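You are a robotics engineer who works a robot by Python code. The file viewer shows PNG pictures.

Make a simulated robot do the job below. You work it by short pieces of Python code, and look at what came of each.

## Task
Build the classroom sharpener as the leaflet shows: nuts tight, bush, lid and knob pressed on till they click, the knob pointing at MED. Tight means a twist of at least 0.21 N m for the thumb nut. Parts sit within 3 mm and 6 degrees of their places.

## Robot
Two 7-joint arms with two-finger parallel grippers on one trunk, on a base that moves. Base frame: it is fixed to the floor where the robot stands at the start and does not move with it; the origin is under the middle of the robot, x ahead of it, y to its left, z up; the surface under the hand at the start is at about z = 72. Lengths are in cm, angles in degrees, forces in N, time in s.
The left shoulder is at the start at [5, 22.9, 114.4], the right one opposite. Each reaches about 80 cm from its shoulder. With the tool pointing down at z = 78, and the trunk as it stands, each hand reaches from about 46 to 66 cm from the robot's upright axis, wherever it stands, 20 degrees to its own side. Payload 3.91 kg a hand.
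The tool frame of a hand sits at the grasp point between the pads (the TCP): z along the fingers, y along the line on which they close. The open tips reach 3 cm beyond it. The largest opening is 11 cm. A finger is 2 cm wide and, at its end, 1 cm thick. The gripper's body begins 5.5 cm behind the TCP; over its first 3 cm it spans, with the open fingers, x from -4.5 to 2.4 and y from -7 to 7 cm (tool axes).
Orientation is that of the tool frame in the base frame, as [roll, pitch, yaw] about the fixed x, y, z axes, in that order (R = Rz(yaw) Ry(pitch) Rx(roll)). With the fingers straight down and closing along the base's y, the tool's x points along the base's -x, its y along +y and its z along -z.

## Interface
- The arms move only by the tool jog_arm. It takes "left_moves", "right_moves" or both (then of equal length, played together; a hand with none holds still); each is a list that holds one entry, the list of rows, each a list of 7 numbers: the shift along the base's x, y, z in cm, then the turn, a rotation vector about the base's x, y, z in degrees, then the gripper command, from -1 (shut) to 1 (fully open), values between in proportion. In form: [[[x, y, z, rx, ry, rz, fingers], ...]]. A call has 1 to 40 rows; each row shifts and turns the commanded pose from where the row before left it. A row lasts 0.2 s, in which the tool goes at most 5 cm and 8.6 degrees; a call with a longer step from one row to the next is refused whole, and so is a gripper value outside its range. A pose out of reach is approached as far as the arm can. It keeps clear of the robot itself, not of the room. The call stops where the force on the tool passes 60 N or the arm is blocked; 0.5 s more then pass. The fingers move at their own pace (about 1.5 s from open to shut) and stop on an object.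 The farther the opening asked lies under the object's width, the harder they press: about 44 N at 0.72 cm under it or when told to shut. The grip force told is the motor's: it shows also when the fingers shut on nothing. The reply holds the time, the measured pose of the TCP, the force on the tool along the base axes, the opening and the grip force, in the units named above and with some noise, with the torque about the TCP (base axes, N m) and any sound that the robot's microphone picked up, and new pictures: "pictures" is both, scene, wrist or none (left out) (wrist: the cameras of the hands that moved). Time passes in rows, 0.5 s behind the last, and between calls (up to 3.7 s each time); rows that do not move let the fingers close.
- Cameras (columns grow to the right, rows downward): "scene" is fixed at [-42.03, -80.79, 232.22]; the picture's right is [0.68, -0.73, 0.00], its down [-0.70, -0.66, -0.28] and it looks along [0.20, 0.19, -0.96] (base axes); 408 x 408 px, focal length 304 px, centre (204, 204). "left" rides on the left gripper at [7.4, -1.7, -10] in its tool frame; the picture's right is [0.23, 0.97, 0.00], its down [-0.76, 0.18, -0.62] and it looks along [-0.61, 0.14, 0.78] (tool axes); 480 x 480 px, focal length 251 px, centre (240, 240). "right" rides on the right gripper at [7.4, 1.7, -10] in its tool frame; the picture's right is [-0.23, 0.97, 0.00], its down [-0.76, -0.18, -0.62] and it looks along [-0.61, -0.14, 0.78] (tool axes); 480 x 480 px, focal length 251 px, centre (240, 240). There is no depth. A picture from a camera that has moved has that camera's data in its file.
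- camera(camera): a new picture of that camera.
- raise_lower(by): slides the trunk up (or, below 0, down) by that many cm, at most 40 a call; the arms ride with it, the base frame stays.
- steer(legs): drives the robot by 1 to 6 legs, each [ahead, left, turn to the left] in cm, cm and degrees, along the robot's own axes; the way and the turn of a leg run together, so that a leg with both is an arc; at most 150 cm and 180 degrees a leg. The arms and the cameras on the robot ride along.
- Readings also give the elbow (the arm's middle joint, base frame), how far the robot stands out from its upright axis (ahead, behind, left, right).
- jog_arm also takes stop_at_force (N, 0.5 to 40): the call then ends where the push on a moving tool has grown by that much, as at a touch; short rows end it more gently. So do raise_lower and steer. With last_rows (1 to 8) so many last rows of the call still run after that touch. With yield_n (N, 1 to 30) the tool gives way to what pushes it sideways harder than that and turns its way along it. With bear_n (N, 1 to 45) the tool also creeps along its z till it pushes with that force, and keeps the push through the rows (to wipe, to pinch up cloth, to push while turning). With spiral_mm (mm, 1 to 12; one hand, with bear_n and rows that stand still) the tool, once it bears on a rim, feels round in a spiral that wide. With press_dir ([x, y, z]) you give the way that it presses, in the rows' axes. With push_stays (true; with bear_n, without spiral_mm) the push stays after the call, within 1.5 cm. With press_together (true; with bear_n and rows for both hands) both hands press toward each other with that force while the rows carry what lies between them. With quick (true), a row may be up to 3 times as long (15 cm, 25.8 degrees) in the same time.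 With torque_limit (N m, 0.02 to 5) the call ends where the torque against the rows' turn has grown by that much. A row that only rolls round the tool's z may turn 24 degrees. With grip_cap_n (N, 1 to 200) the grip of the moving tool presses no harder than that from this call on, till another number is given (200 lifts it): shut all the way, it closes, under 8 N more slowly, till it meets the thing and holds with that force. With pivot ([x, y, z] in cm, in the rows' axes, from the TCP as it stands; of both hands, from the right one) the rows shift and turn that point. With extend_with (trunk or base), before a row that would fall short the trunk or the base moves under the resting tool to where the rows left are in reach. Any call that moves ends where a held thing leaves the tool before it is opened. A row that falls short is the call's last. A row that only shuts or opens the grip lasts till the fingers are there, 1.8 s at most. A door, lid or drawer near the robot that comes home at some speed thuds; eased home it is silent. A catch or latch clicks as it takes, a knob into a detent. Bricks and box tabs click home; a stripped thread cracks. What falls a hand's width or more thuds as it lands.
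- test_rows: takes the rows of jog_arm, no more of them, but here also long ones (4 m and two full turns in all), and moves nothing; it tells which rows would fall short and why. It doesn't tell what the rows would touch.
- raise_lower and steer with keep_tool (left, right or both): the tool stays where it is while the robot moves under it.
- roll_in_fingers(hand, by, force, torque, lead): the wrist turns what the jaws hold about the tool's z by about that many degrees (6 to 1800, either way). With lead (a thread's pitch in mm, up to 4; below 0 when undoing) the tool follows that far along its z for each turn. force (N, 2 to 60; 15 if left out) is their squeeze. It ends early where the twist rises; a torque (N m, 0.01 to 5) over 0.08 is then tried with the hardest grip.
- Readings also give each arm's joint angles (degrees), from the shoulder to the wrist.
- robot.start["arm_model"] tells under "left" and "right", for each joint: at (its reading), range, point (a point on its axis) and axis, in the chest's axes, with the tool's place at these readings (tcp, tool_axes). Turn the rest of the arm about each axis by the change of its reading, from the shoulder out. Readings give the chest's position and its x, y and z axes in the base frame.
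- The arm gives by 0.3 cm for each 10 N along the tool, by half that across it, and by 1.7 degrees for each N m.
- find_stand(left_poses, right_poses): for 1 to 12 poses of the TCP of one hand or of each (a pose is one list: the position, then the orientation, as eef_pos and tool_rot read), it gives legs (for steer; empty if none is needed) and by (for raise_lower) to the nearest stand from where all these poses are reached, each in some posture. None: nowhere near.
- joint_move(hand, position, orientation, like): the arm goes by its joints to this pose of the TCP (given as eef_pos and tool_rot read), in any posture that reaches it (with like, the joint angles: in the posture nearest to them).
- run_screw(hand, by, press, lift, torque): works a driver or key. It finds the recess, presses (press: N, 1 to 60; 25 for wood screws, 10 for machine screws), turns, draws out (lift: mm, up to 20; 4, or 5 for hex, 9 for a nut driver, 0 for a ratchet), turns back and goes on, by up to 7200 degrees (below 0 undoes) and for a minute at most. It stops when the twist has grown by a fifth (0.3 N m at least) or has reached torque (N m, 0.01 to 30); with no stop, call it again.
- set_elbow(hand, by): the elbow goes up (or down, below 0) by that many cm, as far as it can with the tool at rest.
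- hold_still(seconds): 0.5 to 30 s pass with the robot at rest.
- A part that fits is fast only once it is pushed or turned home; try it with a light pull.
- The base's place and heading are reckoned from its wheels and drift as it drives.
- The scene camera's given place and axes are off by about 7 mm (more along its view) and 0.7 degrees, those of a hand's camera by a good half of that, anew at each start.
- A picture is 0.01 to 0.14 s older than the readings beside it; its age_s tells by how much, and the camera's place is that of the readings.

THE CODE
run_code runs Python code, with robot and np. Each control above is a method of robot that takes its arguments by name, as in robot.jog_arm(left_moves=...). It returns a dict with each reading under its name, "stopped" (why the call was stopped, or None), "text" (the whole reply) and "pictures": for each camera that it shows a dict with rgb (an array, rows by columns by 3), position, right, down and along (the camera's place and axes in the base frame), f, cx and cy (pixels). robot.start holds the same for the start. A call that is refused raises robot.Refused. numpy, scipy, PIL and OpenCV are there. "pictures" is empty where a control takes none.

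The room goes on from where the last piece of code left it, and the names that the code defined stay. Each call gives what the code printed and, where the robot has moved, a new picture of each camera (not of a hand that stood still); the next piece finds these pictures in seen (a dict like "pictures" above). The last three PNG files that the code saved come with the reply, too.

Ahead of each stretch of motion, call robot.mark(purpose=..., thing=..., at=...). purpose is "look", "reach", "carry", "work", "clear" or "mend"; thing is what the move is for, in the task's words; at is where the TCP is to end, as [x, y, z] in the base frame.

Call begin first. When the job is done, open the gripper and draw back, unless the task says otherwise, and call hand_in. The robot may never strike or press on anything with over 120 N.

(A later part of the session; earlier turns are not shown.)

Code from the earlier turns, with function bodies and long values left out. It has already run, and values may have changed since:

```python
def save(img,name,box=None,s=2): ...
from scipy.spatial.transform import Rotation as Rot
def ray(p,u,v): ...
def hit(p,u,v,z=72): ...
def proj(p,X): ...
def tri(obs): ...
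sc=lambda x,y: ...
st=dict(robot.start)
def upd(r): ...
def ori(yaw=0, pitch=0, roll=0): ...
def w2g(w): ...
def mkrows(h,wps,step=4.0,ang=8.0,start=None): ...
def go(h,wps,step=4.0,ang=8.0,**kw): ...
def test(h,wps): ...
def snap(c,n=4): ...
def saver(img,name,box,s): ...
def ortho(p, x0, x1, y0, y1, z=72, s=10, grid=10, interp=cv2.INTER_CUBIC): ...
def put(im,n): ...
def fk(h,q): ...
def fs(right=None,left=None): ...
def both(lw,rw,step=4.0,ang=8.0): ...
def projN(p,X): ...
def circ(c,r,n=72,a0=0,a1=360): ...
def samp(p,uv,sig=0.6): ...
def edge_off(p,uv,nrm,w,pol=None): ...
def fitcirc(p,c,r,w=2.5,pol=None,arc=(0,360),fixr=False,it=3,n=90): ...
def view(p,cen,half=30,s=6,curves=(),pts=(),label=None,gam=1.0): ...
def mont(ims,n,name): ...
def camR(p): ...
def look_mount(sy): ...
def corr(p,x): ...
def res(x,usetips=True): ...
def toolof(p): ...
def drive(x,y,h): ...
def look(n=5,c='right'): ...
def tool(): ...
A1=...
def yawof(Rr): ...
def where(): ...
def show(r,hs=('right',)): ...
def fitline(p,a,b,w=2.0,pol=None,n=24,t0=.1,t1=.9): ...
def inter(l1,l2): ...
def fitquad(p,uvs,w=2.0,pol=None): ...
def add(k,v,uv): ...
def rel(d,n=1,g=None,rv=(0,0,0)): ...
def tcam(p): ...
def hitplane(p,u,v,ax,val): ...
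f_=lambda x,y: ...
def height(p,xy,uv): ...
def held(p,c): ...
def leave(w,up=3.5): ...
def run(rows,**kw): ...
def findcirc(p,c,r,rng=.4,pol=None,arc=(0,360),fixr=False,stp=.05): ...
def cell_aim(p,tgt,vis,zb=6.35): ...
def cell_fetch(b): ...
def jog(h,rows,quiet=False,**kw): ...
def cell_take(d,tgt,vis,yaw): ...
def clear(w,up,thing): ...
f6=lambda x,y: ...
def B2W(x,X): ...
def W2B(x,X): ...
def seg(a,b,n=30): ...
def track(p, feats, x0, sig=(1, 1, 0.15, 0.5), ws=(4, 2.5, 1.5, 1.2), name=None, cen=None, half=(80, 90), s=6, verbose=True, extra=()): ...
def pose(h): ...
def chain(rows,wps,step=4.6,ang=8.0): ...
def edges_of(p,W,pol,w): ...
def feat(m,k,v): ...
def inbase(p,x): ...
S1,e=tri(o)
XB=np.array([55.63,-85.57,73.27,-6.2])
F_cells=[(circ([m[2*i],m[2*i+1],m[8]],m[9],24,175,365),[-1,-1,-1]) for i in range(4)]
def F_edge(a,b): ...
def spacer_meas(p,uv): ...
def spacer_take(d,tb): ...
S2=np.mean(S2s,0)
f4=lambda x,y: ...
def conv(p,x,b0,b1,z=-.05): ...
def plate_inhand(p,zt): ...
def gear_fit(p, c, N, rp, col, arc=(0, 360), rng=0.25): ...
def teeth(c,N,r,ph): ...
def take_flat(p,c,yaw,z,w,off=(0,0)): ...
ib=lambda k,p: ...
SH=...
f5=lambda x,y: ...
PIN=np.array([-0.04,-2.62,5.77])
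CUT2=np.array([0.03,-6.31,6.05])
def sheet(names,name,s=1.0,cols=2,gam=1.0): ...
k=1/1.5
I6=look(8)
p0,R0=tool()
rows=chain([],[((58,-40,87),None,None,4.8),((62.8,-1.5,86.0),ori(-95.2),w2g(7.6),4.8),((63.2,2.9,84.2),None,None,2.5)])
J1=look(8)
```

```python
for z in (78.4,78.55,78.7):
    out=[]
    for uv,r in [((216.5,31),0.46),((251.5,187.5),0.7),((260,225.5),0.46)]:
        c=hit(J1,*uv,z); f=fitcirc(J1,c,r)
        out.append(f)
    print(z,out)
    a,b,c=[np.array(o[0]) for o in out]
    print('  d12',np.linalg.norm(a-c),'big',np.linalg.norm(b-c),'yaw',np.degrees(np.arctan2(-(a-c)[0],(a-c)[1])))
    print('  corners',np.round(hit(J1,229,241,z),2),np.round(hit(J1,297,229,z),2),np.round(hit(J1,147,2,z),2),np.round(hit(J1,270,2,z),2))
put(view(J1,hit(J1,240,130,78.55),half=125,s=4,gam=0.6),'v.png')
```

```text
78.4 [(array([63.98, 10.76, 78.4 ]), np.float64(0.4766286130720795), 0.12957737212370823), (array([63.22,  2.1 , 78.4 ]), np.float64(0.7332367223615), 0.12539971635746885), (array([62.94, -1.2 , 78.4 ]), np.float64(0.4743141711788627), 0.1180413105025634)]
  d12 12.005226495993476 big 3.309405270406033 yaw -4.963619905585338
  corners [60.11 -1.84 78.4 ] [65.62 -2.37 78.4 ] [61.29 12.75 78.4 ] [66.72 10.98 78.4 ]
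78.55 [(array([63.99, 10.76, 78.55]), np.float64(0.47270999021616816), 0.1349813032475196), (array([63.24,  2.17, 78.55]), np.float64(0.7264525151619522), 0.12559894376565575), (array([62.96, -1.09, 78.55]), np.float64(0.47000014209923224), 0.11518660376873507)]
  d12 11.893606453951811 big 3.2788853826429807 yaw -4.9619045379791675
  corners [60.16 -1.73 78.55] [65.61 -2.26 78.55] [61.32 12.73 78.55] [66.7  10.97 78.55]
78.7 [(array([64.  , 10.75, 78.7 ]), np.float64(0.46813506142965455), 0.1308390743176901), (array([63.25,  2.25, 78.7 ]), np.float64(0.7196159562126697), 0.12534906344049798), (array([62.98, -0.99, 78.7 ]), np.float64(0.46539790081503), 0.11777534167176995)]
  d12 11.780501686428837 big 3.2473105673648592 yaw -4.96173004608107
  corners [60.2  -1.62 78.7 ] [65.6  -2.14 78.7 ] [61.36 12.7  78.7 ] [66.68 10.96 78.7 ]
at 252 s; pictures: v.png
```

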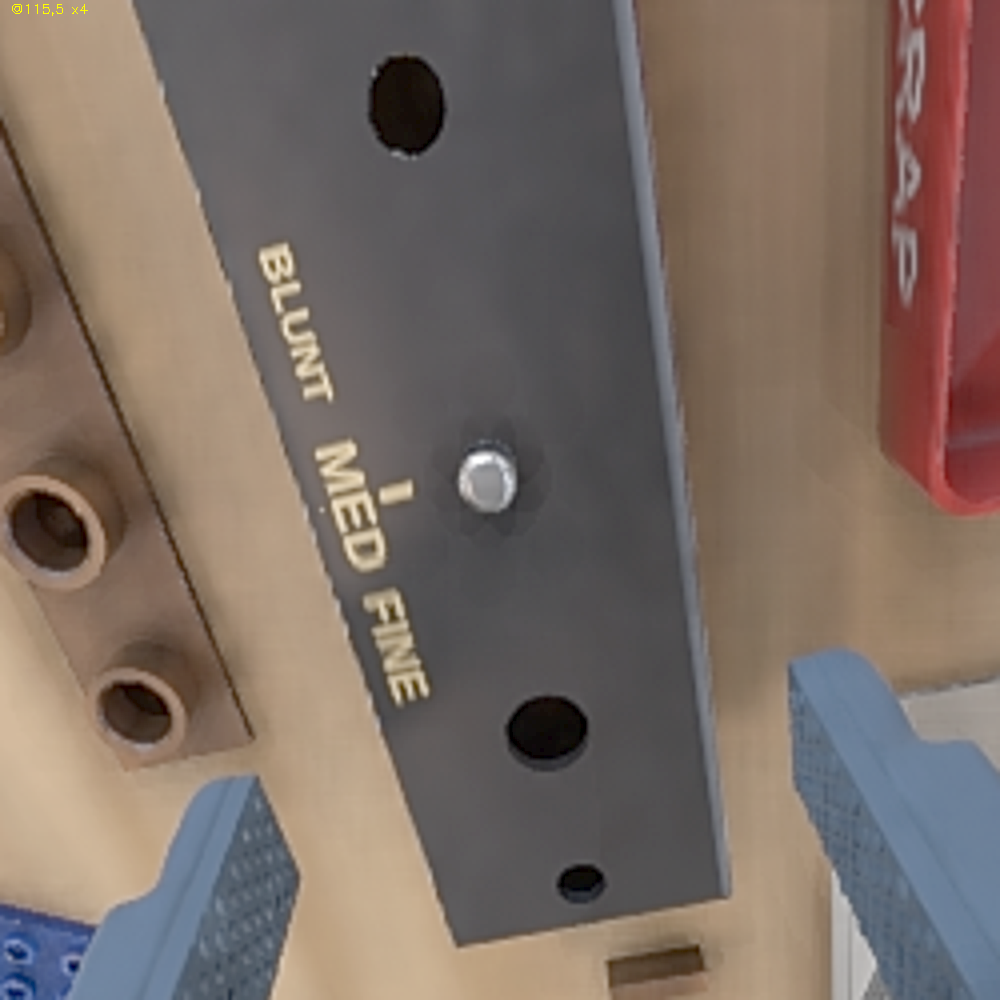

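```python
pt,Rt=toolof(J1)
tgt=np.array([63.37,3.49,79.45]); d=tgt-pt
rv=(ori(-95.0)*Rt.inv()).as_rotvec(degrees=True)
print(d,rv)
robot.mark(purpose='reach',thing='housing',at=[float(v) for v in tgt])
rows=rel((d[0],d[1],-2.0),1,rv=tuple(rv))+rel((0,0,d[2]+2.0),2)+rel((0,0,0),1,g=w2g(4.7))
jog('right',rows)
where()
J2=look(8)
print(toolof(J2)[0])
Tj=tcam(J2)
for z in (0.6,0.75,0.9):
    out=[fitcirc(Tj,c,r) for c,r in [((7.3,0,z),0.47),((-1.15,0,z),0.72)]]
    print(out)
save((255*(J2['rgb']/255.)**0.7).astype(np.uint8),'j2.png',s=2)
```

```text
[ 0.32  0.48 -4.91] [0.18 0.02 0.09]
t 253.9 stopped: None
right F [-0.6, 0.7, -0.7] T [0.02, -0.01, 0.01] w 5.73 gf 44.2 q [75.0, 19.5, -74.7, 52.3, -107.0, 89.3, -18.8] chest z 106.61
TCP [63.53  3.39 79.34] yaw -95.35 lean(deg) x -0.24 y 0.16
TCP [63.53  3.39 79.34] yaw -95.35 lean(deg) x -0.24 y 0.16
[63.53  3.39 79.34]
[(array([ 7.32, -0.02,  0.6 ]), np.float64(0.45488067239608415), 0.1299941562889892), (array([-1.18,  0.  ,  0.6 ]), np.float64(0.7226842707044587), 0.12268560706766243)]
[(array([ 7.32, -0.04,  0.75]), np.float64(0.46117229307988505), 0.13067593836354774), (array([-1.3 , -0.01,  0.75]), np.float64(0.7329431650424181), 0.12384560270590378)]
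[(array([ 7.32, -0.05,  0.9 ]), np.float64(0.46784030592806924), 0.13603509793783047), (array([-1.1 ,  0.01,  0.9 ]), np.float64(0.729037600370896), 0.14448110669656591)]
at 254 s; pictures: scene, right, j2.png
```

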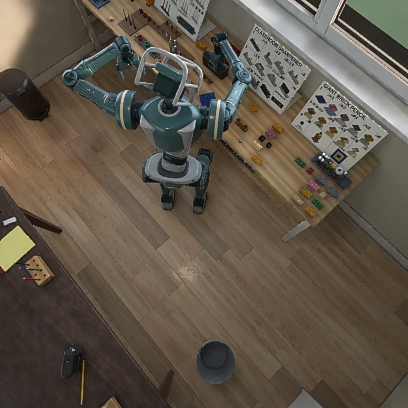

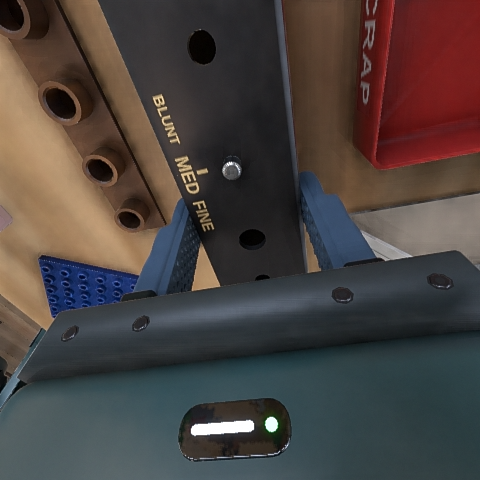

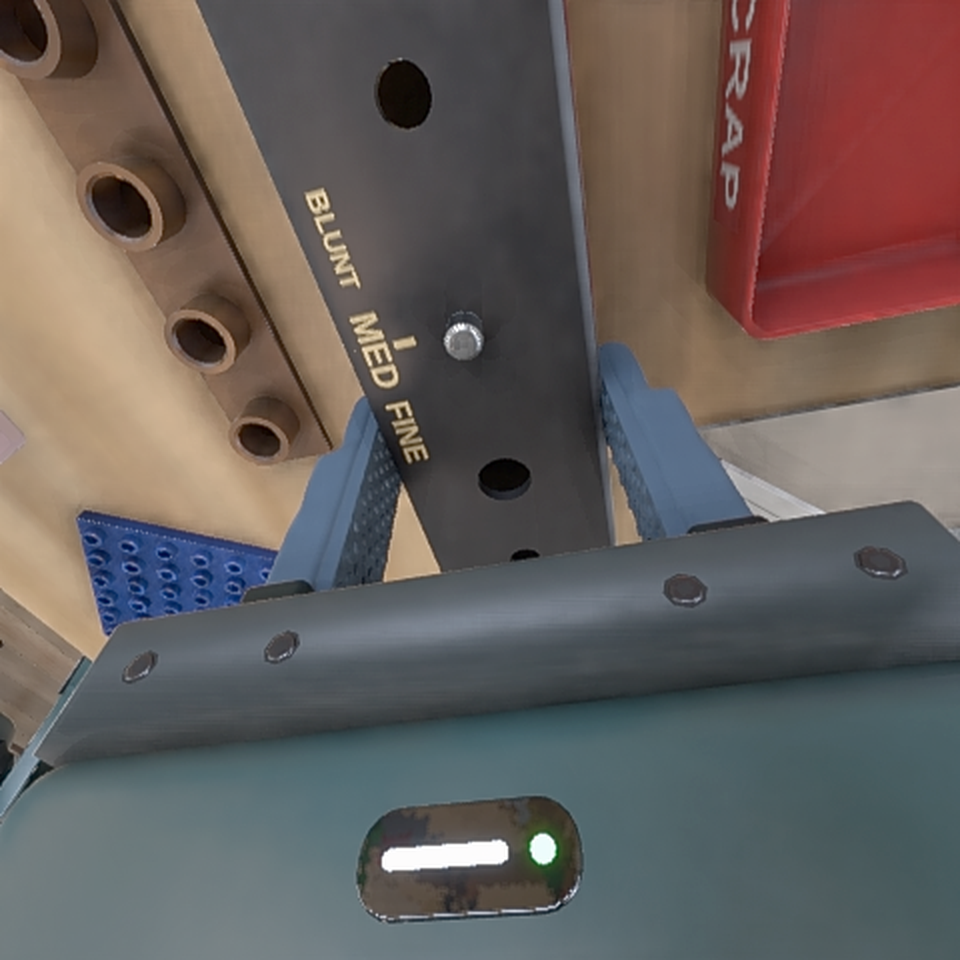

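```python
robot.mark(purpose='carry',thing='housing',at=[55.1,-90.75,80.6])
rows=chain([],[((63.3,3.3,82.5),None,None,1.7),((62,-1,87.5),None,None,3.6),((58.5,-20,90),None,None,4.6),((56.3,-66,90),ori(-96.2),None,4.6),((55.97,-73.08,89.9),None,None,2.6)])
print(len(rows))
run(rows)
drive(2.8,-34.6,35)
J3=look(8)
save((255*(J3['rgb']/255.)**0.7).astype(np.uint8),'j3.png',s=2)
```

```text
23
t 259.0 stopped: None
right F [0.6, -1.1, -0.4] T [-0.04, 0.03, 0.0] w 5.73 gf 43.6 q [71.2, 117.8, -82.5, 67.4, -78.4, 84.9, -99.3] chest z 106.71
TCP [ 55.75 -72.83  89.83] yaw -96.01 lean(deg) x 0.02 y 0.13
robot [2.45, -35.04, 34.5]
t 261.1 stopped: None
right F [-0.1, -0.4, -0.4] T [-0.04, 0.02, 0.0] w 5.73 gf 44.0 q [71.2, 117.8, -82.4, 67.4, -78.5, 84.9, -99.2] chest z 106.76
TCP [ 54.38 -91.17  89.84] yaw -96.48 lean(deg) x 0.06 y 0.25
at 261 s; pictures: scene, right, left, j3.png
```

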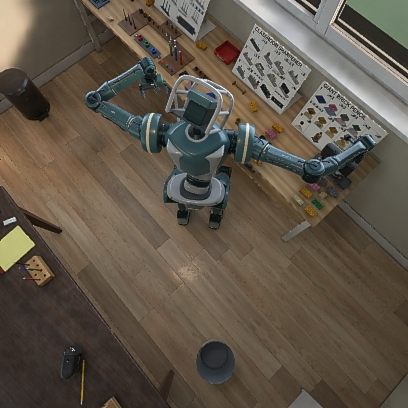

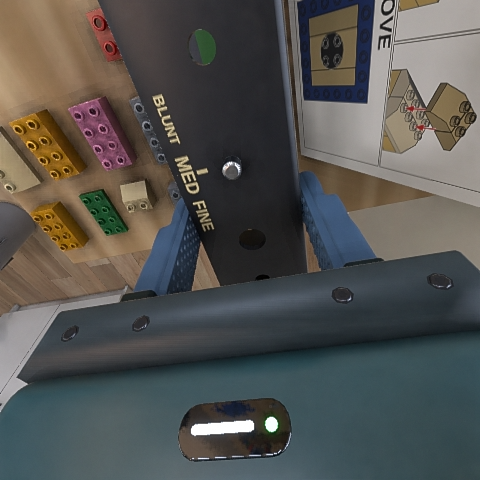

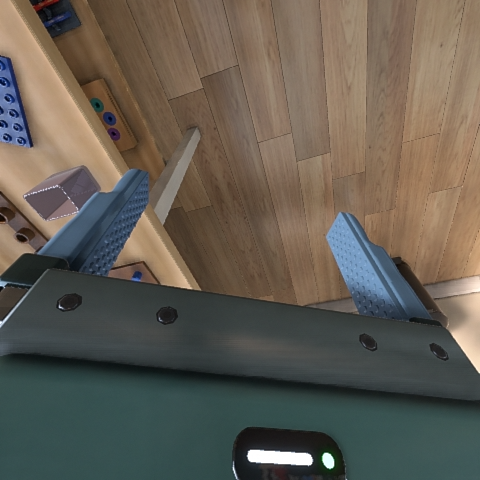

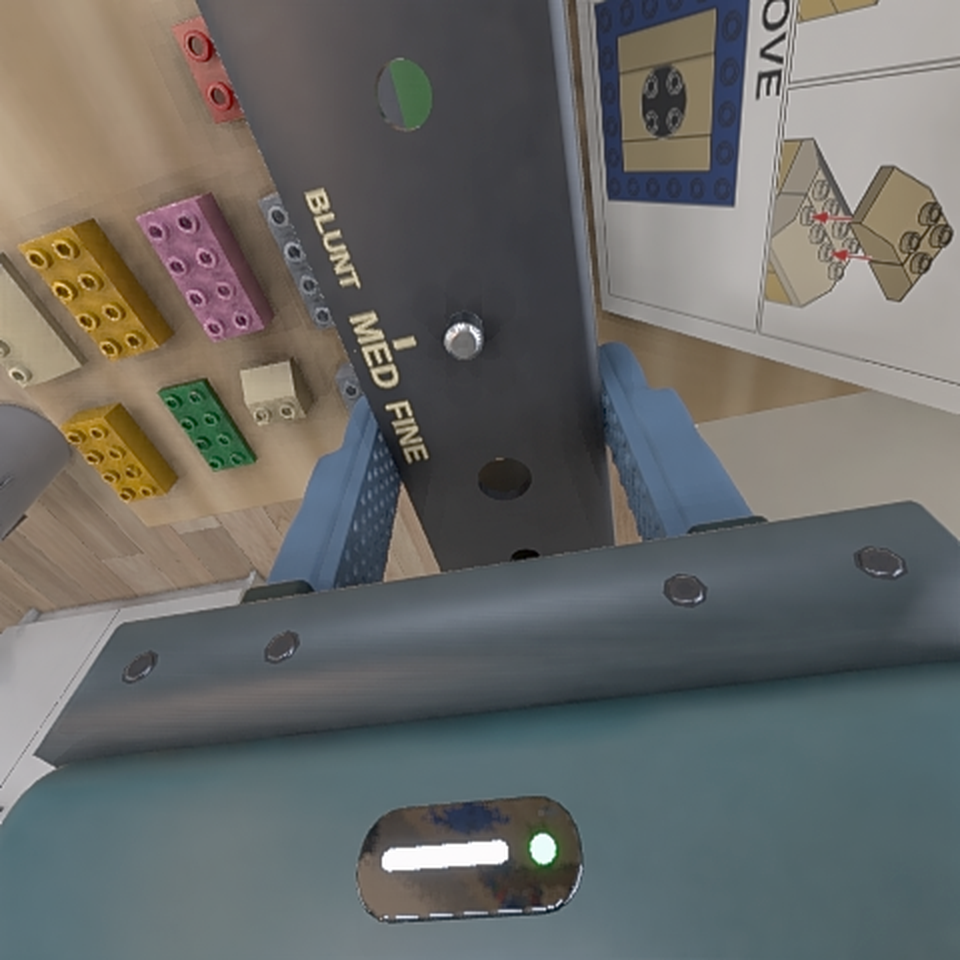

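```python
print(type(F_cells[0]),[ (np.shape(x) if hasattr(x,'shape') else x) for x in F_cells[0]])
fe=F_edge(-5,2); print(len(fe),[ (np.shape(x) if hasattr(x,'shape') else x) for x in fe[0]])
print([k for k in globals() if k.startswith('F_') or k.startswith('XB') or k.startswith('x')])
print(XB,S1,S2,SH,PIN,CUT2)
for n in ['I2','I3','I4','I5','I6','I7','H4','H5','H6','G5','G6','G7','E4','E5','E6','E7','D9','D10','D11','D12','N7','N6','D2','D3','D4','D5','D6','C4','C5','C6']:
    t=toolof(globals()[n]); print(n,np.round(t[0],2),round(yawof(t[1]),1),end=' | ')
print(I6.keys())
```

```text
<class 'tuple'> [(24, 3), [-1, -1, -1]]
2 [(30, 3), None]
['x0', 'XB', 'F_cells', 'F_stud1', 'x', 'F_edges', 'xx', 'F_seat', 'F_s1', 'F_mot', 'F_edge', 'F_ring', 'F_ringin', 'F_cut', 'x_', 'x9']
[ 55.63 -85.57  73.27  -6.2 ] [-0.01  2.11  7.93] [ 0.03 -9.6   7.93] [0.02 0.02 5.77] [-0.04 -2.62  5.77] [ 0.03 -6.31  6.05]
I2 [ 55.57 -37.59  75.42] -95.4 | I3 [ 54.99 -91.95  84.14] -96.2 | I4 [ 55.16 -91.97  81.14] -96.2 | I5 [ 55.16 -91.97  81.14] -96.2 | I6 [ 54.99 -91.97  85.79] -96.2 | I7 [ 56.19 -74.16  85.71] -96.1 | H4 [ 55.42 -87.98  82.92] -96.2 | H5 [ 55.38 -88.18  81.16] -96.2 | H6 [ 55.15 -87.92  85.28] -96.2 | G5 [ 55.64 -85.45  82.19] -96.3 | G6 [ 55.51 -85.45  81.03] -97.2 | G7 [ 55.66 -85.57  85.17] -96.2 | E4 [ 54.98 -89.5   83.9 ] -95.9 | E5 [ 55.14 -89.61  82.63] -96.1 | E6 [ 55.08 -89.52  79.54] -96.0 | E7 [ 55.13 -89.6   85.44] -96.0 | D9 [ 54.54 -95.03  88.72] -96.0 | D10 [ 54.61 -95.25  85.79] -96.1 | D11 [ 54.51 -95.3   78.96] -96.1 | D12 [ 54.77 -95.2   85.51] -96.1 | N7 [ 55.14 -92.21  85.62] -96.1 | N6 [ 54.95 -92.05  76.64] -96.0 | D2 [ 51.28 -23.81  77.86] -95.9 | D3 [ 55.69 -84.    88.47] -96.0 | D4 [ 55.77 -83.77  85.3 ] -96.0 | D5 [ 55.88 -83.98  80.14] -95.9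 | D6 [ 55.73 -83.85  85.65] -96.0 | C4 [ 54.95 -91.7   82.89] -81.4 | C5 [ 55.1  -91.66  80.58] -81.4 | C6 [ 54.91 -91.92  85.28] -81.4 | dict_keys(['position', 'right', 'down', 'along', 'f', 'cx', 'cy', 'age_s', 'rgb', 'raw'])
at 261 s; pictures: none, as the robot has not moved
```

```python
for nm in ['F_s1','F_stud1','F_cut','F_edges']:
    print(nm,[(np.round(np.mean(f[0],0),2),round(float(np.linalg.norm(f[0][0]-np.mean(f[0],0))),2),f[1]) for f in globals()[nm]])
FS=[(circ(S1,0.28,24),None),(circ(S2,0.28,24),None)]
ims=[]
for n in ['I6','I5','I3','E4','E5','E7','H4','H6','G7']:
    p_=globals()[n]
    pb=inbase(p_,XB)
    a=view(pb,S1,half=22,s=6,curves=[circ(S1,0.28,24),circ(S1-np.array([0,0,0.08]),0.36,24)],gam=0.8,label=n)
    b=view(pb,S2,half=22,s=6,curves=[circ(S2,0.28,24),circ(S2-np.array([0,0,0.08]),0.36,24)],gam=0.8)
    ims+= [a,b]
mont(ims,6,'m.png')
```

```text
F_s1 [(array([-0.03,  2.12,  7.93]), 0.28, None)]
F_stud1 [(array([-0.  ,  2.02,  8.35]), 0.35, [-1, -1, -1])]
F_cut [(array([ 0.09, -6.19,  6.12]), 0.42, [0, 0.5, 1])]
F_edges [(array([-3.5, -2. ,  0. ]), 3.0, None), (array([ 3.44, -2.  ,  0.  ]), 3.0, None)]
at 261 s; pictures: m.png
```

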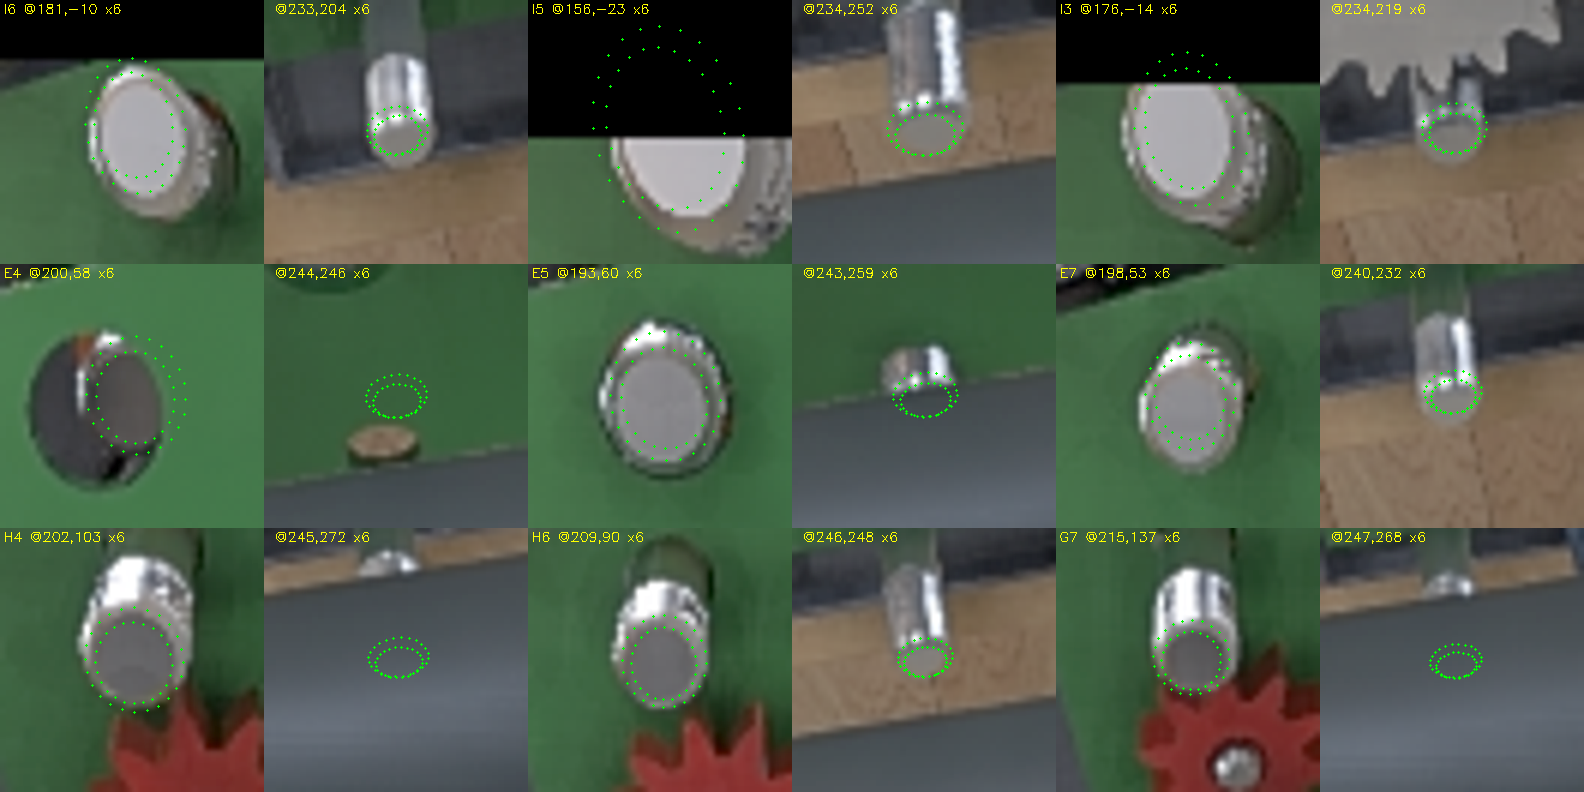

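```python
import cv2
from scipy.optimize import least_squares
def gray(p): return cv2.cvtColor(np.clip(p['rgb'],0,255).astype(np.float32),cv2.COLOR_RGB2GRAY)
def camR(p): return np.stack([p['right'],p['down'],p['along']],1)
def prj(p,X):
    Y=(np.atleast_2d(X)-p['position'])@camR(p); return np.stack([p['cx']+p['f']*Y[:,0]/Y[:,2],p['cy']+p['f']*Y[:,1]/Y[:,2]],1)
def ray(p,uv):
    uv=np.atleast_2d(uv); return np.stack([(uv[:,0]-p['cx'])/p['f'],(uv[:,1]-p['cy'])/p['f'],np.ones(len(uv))],1)@camR(p).T
def onplane(p,uv,X,n):
    d=ray(p,uv); t=((X-p['position'])@n)/(d@n); return p['position']+d*t[:,None]
print(prj(inbase(I6,XB),S1),proj(inbase(I6,XB),S1))
def match(pr,gr,pn,gn,X,n,rad=6,h=7):
    c=prj(pn,X)[0]; ci=np.round(c).astype(int)
    if min(ci)<h+rad+1 or max(ci)>478-h-rad: return None
    uu,vv=np.meshgrid(np.arange(-h,h+1),np.arange(-h,h+1))
    uv=np.stack([uu.ravel()+c[0],vv.ravel()+c[1]],1)
    q=prj(pr,onplane(pn,uv,X,n)).astype(np.float32)
    if q.min()<0 or q.max()>479: return None
    t=cv2.remap(gr,q[:,0].reshape(uu.shape),q[:,1].reshape(uu.shape),cv2.INTER_CUBIC)
    w=gn[ci[1]-h-rad:ci[1]+h+rad+1,ci[0]-h-rad:ci[0]+h+rad+1]
    r=cv2.matchTemplate(w,t,cv2.TM_CCOEFF_NORMED); j,i=np.unravel_index(r.argmax(),r.shape)
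    if min(i,j)==0 or max(i,j)==2*rad: return None
    dx=0.5*(r[j,i-1]-r[j,i+1])/(r[j,i-1]-2*r[j,i]+r[j,i+1]); dy=0.5*(r[j-1,i]-r[j+1,i])/(r[j-1,i]-2*r[j,i]+r[j+1,i])
    return np.array([ci[0]+i-rad+dx,ci[1]+j-rad+dy]),r[j,i]
names=['I6','I5','I3','E4','E5','E7','H4','H6','G7']
PB={n:inbase(globals()[n],XB) for n in names}; GR={n:gray(globals()[n]) for n in names}
LM=[]
for src in ['I6','G7']:
    m=np.zeros((480,480),np.uint8)
    if src=='I6':
        cv2.fillPoly(m,[np.array([(8,8),(130,8),(175,170),(150,225),(120,262),(8,270)])],255); cv2.fillPoly(m,[np.array([(312,10),(470,10),(470,195),(312,155)])],255)
    else:
        cv2.fillPoly(m,[np.array([(8,8),(130,8),(160,110),(8,130)])],255); cv2.fillPoly(m,[np.array([(312,10),(470,10),(470,70),(312,70)])],255)
    pts=cv2.goodFeaturesToTrack(GR[src],160,0.03,9,mask=m,blockSize=5)[:,0]
    for uv in pts:
        if uv[0]<240: X0,n=np.array([0,0,0.8]),np.array([0,0,1.])
        else: X0,n=np.array([5.4,-3,-1.27]),np.array([1,0,-0.55])
        LM.append(dict(src=src,uv=uv.astype(float),X=onplane(PB[src],uv,X0,n)[0],n=n))
def tri2(obs):
    A=np.zeros((3,3));b=np.zeros(3)
    for p,uv in obs:
        d=ray(p,uv)[0]; d/=np.linalg.norm(d); M=np.eye(3)-np.outer(d,d); A+=M; b+=M@p['position']
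    return np.linalg.solve(A,b)
for it,rad in enumerate([8,4]):
    for l in LM:
        l['obs']={l['src']:l['uv']}
        for n in names:
            if n==l['src']: continue
            r=match(PB[l['src']],GR[l['src']],PB[n],GR[n],l['X'],l['n'],rad)
            if r is not None and r[1]>0.85: l['obs'][n]=r[0]
        if len(l['obs'])>=3:
            X=tri2([(PB[n],uv) for n,uv in l['obs'].items()])
            l['err']=np.sqrt(np.mean([np.sum((prj(PB[n],X)[0]-uv)**2) for n,uv in l['obs'].items()]))
            d=ray(PB[l['src']],l['uv'])[0]; d/=np.linalg.norm(d); o=PB[l['src']]['position']
            if l['err']<3: l['X']=o+d*((X-o)@d)
        else: l['err']=99
good=[l for l in LM if l['err']<2 and len(l['obs'])>=4]
print(len(LM),len(good),np.median([l['err'] for l in good]))
Rr_=np.array([l['X'] for l in good if l['uv'][0]>240]); print(len(Rr_),np.linalg.lstsq(np.c_[np.ones(len(Rr_)),Rr_[:,1],Rr_[:,2]],Rr_[:,0],rcond=None)[0])
print(np.round(np.percentile([l['X'][2] for l in good if l['uv'][0]<240],[10,30,50,70,90]),2))
```

```text
[[203.33  11.03]] [203.33  11.03]
135 65 1.1003365151842657
30 [ 6.01 -0.03  0.58]
[-1.41 -0.9  -0.21  0.39  0.69]
at 261 s; pictures: none, as the robot has not moved
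```

```python
def adj(p,d):
    Rm=Rot.from_rotvec(d[3:6],degrees=True); q=dict(p)
    q['position']=p['position']+d[:3]
    for k_ in ('right','down','along'): q[k_]=Rm.apply(p[k_])
    return q
SO=[]; ims=[]
for n in names:
    for j,Sx in enumerate((S1,S2)):
        if (n,j) in [('I5',0),('I3',0),('E4',0),('E4',1),('E5',1),('H4',1),('G7',1)]: continue
        c,r,e=findcirc(PB[n],Sx,0.28,rng=0.1,fixr=True,stp=0.02)[:3]
        SO.append((n,j,prj(PB[n],c)[0])); print(n,j,np.round(c-Sx,2),round(e,2))
        ims.append(view(PB[n],Sx,half=18,s=7,curves=[circ(c,0.28,16)],gam=0.9,label=n))
mont(ims,6,'m.png')
```

```text
I6 0 [ 0.04 -0.11  0.  ] 0.27
I6 1 [ 0.13 -0.1   0.  ] 0.18
I5 1 [0.17 0.14 0.  ] 0.29
I3 1 [ 0.04 -0.02  0.  ] 0.18
E5 0 [-0.04 -0.07  0.  ] 0.41
E7 0 [0.04 0.08 0.  ] 0.2
E7 1 [-0.15  0.11  0.  ] 0.26
H4 0 [0.   0.13 0.  ] 0.2
H6 0 [-0.04  0.09  0.  ] 0.08
H6 1 [-0.05  0.03  0.  ] 0.16
G7 0 [0.05 0.09 0.  ] 0.17
at 261 s; pictures: m.png
```

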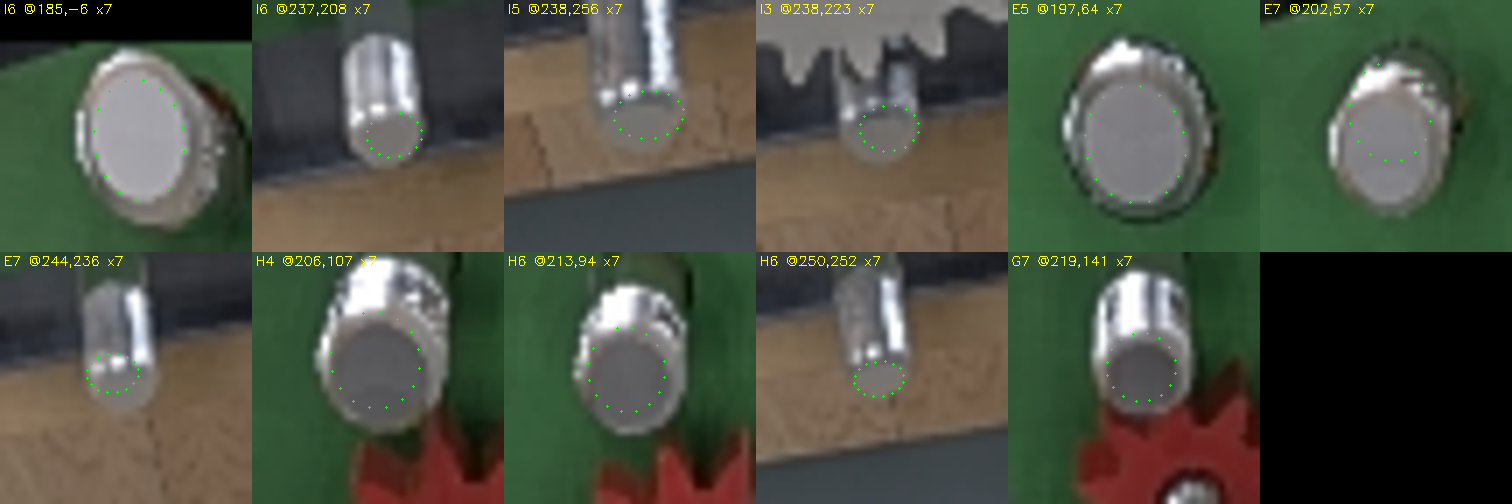

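```python
SO=[('I6',0,(204.6,13.0)),('I6',1,(256.3,227.4)),('I5',1,(257.3,273.6)),('I3',1,(255.3,242.3)),('E5',0,(214.9,84.3)),('E7',0,(220.1,77.6)),('E7',1,(260.9,254.7)),('H4',0,(223.9,124.3)),('H6',0,(230.3,111.7)),('H6',1,(267.1,270.0)),('G7',0,(237.9,157.7))]
nL=len(good); nF=len(names)
idx={n:[(i,l['obs'][n]) for i,l in enumerate(good) if n in l['obs']] for n in names}
def unpack(v): return v[:6*nF].reshape(nF,6),v[6*nF:6*nF+3*nL].reshape(nL,3),v[-6:].reshape(2,3)
def res(v):
    D,X,Sx=unpack(v); r=[(D[:,:3]/0.08).ravel(),(D[:,3:]/0.15).ravel()]
    P={n:adj(PB[n],D[i]) for i,n in enumerate(names)}
    for n in names:
        ii=[a for a,b in idx[n]]; r.append(((prj(P[n],X[ii])-np.array([b for a,b in idx[n]]))/0.35).ravel())
    for n,j,uv in SO: r.append((prj(P[n],Sx[j])[0]-uv)/0.4)
    return np.concatenate(r)
v0=np.r_[np.zeros(6*nF),np.array([l['X'] for l in good]).ravel(),S1,S2]
sol=least_squares(res,v0,loss='soft_l1',max_nfev=30)
D,XL,SX=unpack(sol.x); print(np.round(D,2)); print(np.round(SX,2), np.median(np.abs(res(sol.x)[6*nF:]))*0.35)
PBa={n:adj(PB[n],D[i]) for i,n in enumerate(names)}
for l,X in zip(good,XL): l['Xb']=X
def locate(p,x=None,rads=(14,4),name=None,thr=0.8,mask=None):
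    pb=inbase(p,XB if x is None else x); g=gray(p); d=np.zeros(6)
    for rad in rads:
        q=adj(pb,d); ob=[]
        for l in good:
            src=min(l['obs'],key=lambda n:np.linalg.norm(PBa[n]['position']-q['position']))
            r=match(PBa[src],GR[src],q,g,l['Xb'],l['n'],rad)
            if r is not None and r[1]>thr: ob.append((l['Xb'],r[0]))
        X=np.array([a for a,b in ob]); U=np.array([b for a,b in ob])
        f=lambda d: np.r_[((prj(adj(pb,d),X)-U)/0.35).ravel(),d[3:5]/0.15,d[2]/0.15,d[5]/1.0]
        d=least_squares(f,d,loss='soft_l1' if rad>5 else 'cauchy').x
    e=np.linalg.norm(prj(adj(pb,d),X)-U,axis=1)
    print('locate: n',len(X),'left',int((U[:,0]<240).sum()),'med err',round(np.median(e),2),'d',np.round(d,2))
    return adj(pb,d)
def toolb(q):
    # tool pose in base coords from camera q
    t=tcam(J3); Rm=camR(q)@camR(t).T
    return q['position']-Rm@t['position'],Rot.from_matrix(Rm)
def hstat(p):
    q=locate(p); pos,Rm=toolb(q)
    T_=tcam(p); c1=fitcirc(T_,(7.32,-0.03,0.75),0.46,fixr=True)[0]
    H1_=pos+Rm.apply([7.32,-0.03,0.75]); H2_=pos+Rm.apply([7.32-11.72,0.0,0.75])
    print('h1 in tool',np.round(c1,2),'TCPb',np.round(pos,2),'yaw',round(yawof(Rm),2),'z axis',np.round(np.degrees(Rm.apply([0,0,1])[:2]),2))
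    e1=SX[0]-H1_; e2=SX[1]-H2_
    print('S1-h1',np.round(e1,2),'S2-h2',np.round(e2,2))
    return q,pos,Rm,e1,e2
q,pos,Rm,e1,e2=hstat(J3)
```

```text
[[-0.08  0.05 -0.01 -0.04 -0.08 -0.04]
 [-0.09 -0.03  0.03  0.   -0.05  0.  ]
 [ 0.04 -0.03 -0.08 -0.03  0.02  0.01]
 [ 0.02 -0.03  0.13  0.05 -0.05 -0.04]
 [ 0.02  0.03 -0.05  0.01 -0.    0.06]
 [ 0.04  0.11  0.02  0.02 -0.01  0.04]
 [ 0.02 -0.03 -0.08 -0.11  0.21 -0.01]
 [ 0.05 -0.02  0.08  0.02  0.03 -0.02]
 [-0.06 -0.01 -0.01  0.07 -0.01  0.  ]]
[[-0.05  2.1   7.7 ]
 [-0.03 -9.79  7.75]] 0.07934262648046797
locate: n 51 left 23 med err 0.24 d [ 0.29  0.    0.08 -0.12 -0.02  0.2 ]
h1 in tool [ 7.33 -0.03  0.75] TCPb [-0.32 -5.72 16.66] yaw -90.07 z axis [0.05 0.14]
S1-h1 [ 0.3   0.5  -8.24] S2-h2 [ 0.3   0.34 -8.15]
at 261 s; pictures: none, as the robot has not moved
```

```python
def b2w(d): return Rot.from_euler('z',XB[3],degrees=True).apply(d)
dw=b2w([0.3,0.47,0])
rows=rel((dw[0],dw[1],-0.7),2,rv=(0,0,0.07))+rel((0,0,-2.6),5)
jog('right',rows,stop_at_force=6)
J4=look(8)
q,pos,Rm,e1,e2=hstat(J4)
save((255*(J4['rgb']/255.)**0.7).astype(np.uint8),'j4.png',s=2)
```

```text
t 263.0 stopped: None
right F [-0.3, -0.2, -1.3] T [-0.06, 0.0, 0.02] w 5.73 gf 43.7 q [72.2, 116.7, -88.6, 68.0, -77.1, 79.6, -98.6] chest z 106.76
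TCP [ 54.7  -90.76  86.6 ] yaw -96.44 lean(deg) x 0.03 y 0.21
locate: n 58 left 31 med err 0.17 d [ 0.21 -0.02  0.   -0.1  -0.02  0.1 ]
h1 in tool [ 7.32 -0.03  0.75] TCPb [-0.14 -5.3  13.35] yaw -90.14 z axis [0.03 0.11]
S1-h1 [ 0.1   0.08 -4.92] S2-h2 [ 0.12 -0.09 -4.84]
at 263 s; pictures: scene, right, j4.png
```

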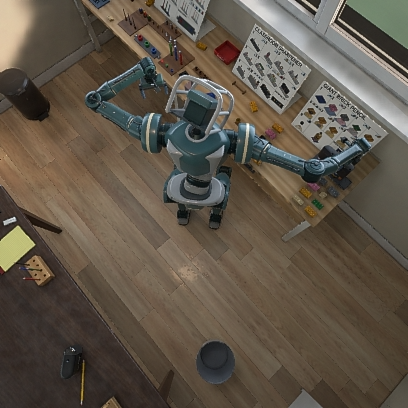

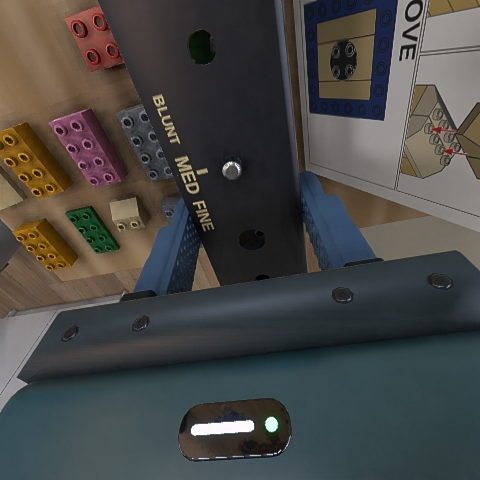

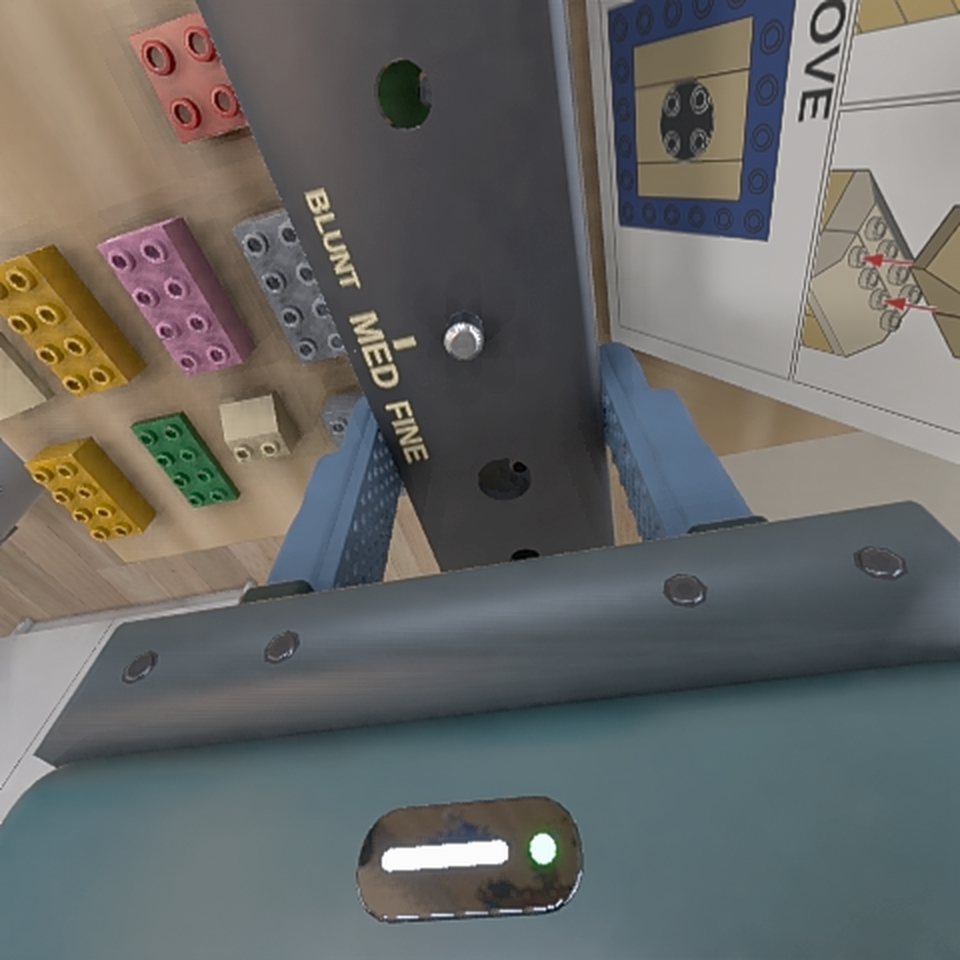

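```python
dw=b2w([0.11,0.05,0])
rows=rel((dw[0],dw[1],-0.3),1,rv=(0,0,0.1))+rel((0,0,-3.7),9)
jog('right',rows,stop_at_force=5)
J5=look(8)
q,pos,Rm,e1,e2=hstat(J5)
ims=[view(q,pos+Rm.apply([7.32,-0.03,0.75]),half=28,s=10,curves=[circ(SX[0],0.28,24)],gam=0.6),view(q,pos+Rm.apply([-2.5,0,0.75]),half=28,s=10,curves=[circ(SX[1],0.28,24)],gam=0.6)]
mont(ims,2,'m.png')
```

```text
t 265.5 stopped: None
right F [-0.5, -0.3, -0.4] T [-0.03, 0.02, 0.02] w 5.73 gf 43.9 q [73.4, 114.6, -96.2, 66.8, -74.8, 73.4, -99.3] chest z 106.76
TCP [ 54.83 -90.68  82.63] yaw -96.45 lean(deg) x 0.11 y 0.13
locate: n 55 left 33 med err 0.26 d [ 0.28 -0.01  0.02 -0.09  0.03  0.11]
h1 in tool [ 7.32 -0.03  0.75] TCPb [ 0.04 -5.19  9.39] yaw -90.15 z axis [0.07 0.05]
S1-h1 [-0.08 -0.03 -0.95] S2-h2 [-0.05 -0.19 -0.89]
at 265 s; pictures: scene, right, m.png
```

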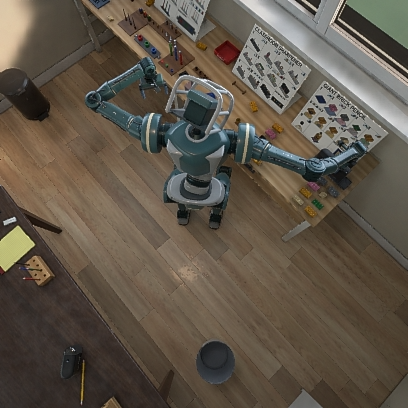

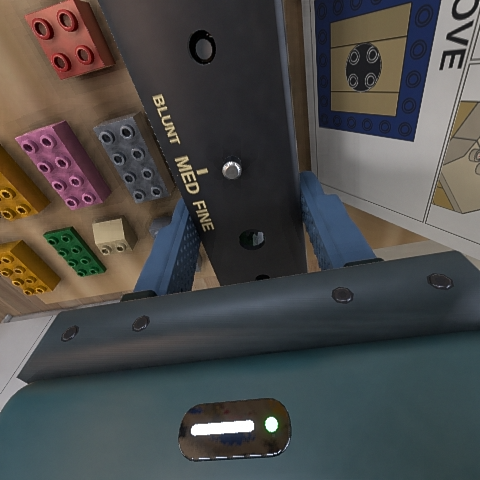

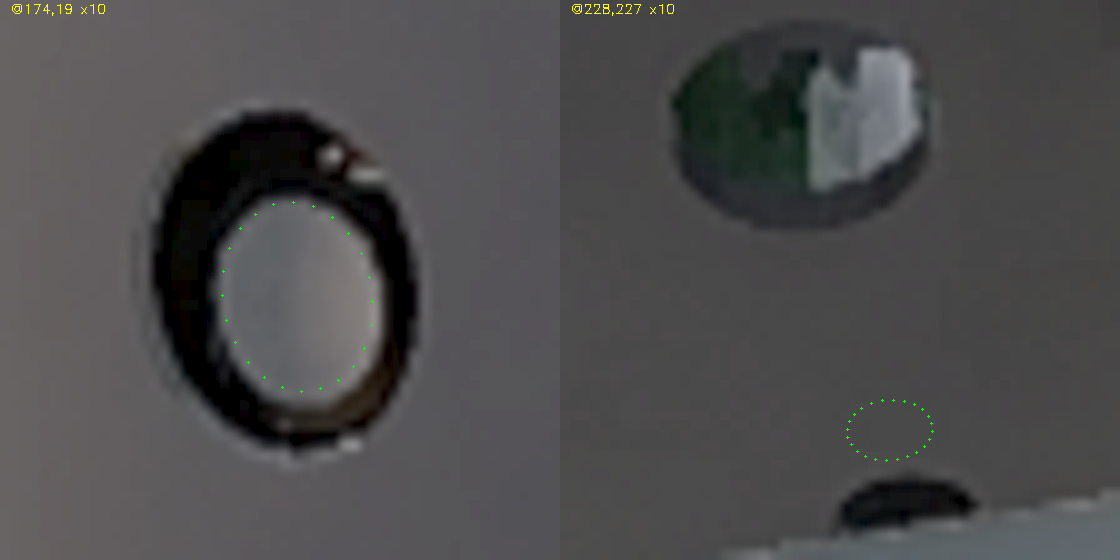

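```python
dw=b2w([-0.06,-0.04,0])
rows=rel((dw[0],dw[1],-0.2),1,rv=(0,0,0.1))+rel((0,0,-2.15),10)
jog('right',rows,stop_at_force=7)
J6=look(8)
q,pos,Rm,e1,e2=hstat(J6)
ims=[view(q,pos+Rm.apply([7.32,-0.03,0.75]),half=28,s=10,curves=[circ(SX[0],0.28,24)],gam=0.6),view(q,pos+Rm.apply([-2.5,0,0.75]),half=28,s=10,curves=[circ(SX[1],0.28,24)],gam=0.6)]
mont(ims,2,'m.png')
```

```text
t 268.1 stopped: None
right F [-0.7, 1.8, 5.0] T [0.06, 0.22, -0.02] w 5.73 gf 43.9 q [74.1, 112.9, -100.7, 65.5, -73.0, 70.2, -99.9] chest z 106.76
TCP [ 54.8  -90.75  80.58] yaw -96.53 lean(deg) x -0.16 y 0.16
locate: n 42 left 30 med err 0.17 d [ 0.21  0.09 -0.09 -0.04 -0.13  0.2 ]
h1 in tool [ 7.32 -0.07  0.75] TCPb [-0.   -5.16  7.21] yaw -90.13 z axis [-0.05  0.11]
S1-h1 [-0.03 -0.06  1.22] S2-h2 [-0.01 -0.23  1.29]
at 268 s; pictures: scene, right, m.png
```

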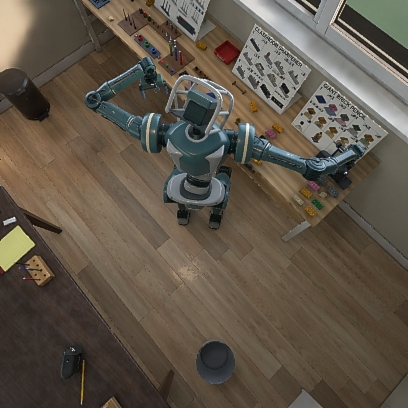

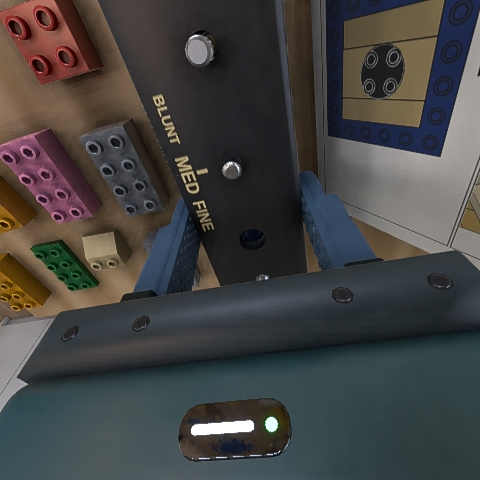

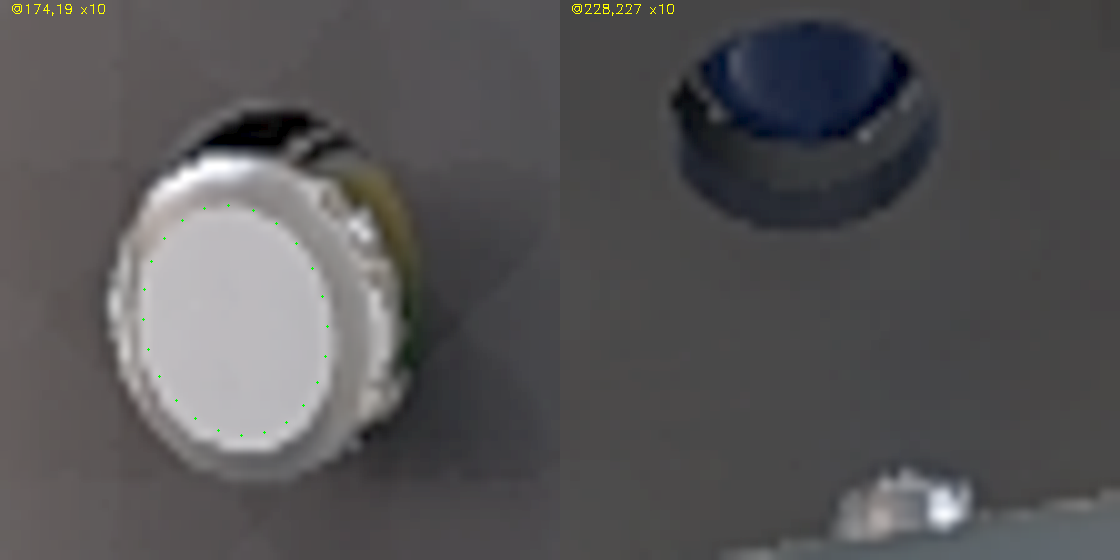

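```python
clear(7.2,4.9,'housing')
where()
J7=look(8)
q7=locate(J7)
save((255*(J7['rgb']/255.)**0.7).astype(np.uint8),'j7.png',s=2)
for n in ['C1','C2','H1','H2','I1','D1','D7','G1','N1']:
    t=toolof(globals()[n]); print(n,np.round(t[0],2),round(yawof(t[1]),1),np.round(projN(globals()[n],np.array([[43.89,-29.61,75],[43.28,-35.58,75]]))).tolist())
sheet(['C1','H1','I1','D7'],'sh1.png',1.5,2,0.8)
```

```text
TCP [ 54.87 -90.74  85.29] yaw -95.92 lean(deg) x -0.18 y 0.16
locate: n 61 left 32 med err 0.19 d [ 0.29  0.04  0.06 -0.06 -0.11  0.06]
C1 [ 37.62 -26.3   83.06] -96.1 [[335.0, 179.0], [335.0, 238.0]]
C2 [ 37.76 -26.96  79.4 ] -96.2 [[349.0, 195.0], [347.0, 261.0]]
H1 [ 47.96 -37.79  78.44] -95.7 [[104.0, 66.0], [160.0, 187.0]]
H2 [ 48.31 -37.79  75.34] -82.3 [[89.0, 24.0], [136.0, 195.0]]
I1 [ 56.07 -37.77  78.51] -94.9 [[-31.0, 124.0], [49.0, 221.0]]
D1 [ 51.37 -23.44  81.1 ] -96.0 [[188.0, 264.0], [208.0, 305.0]]
D7 [ 47.7  -21.06  80.7 ] -96.0 [[235.0, 276.0], [249.0, 314.0]]
G1 [ 45.43 -25.45  78.65] -96.0 [[244.0, 249.0], [259.0, 300.0]]
N1 [ 56.79 -12.38  79.6 ] -96.1 [[186.0, 351.0], [203.0, 374.0]]
at 270 s; pictures: scene, right, j7.png, sh1.png
```

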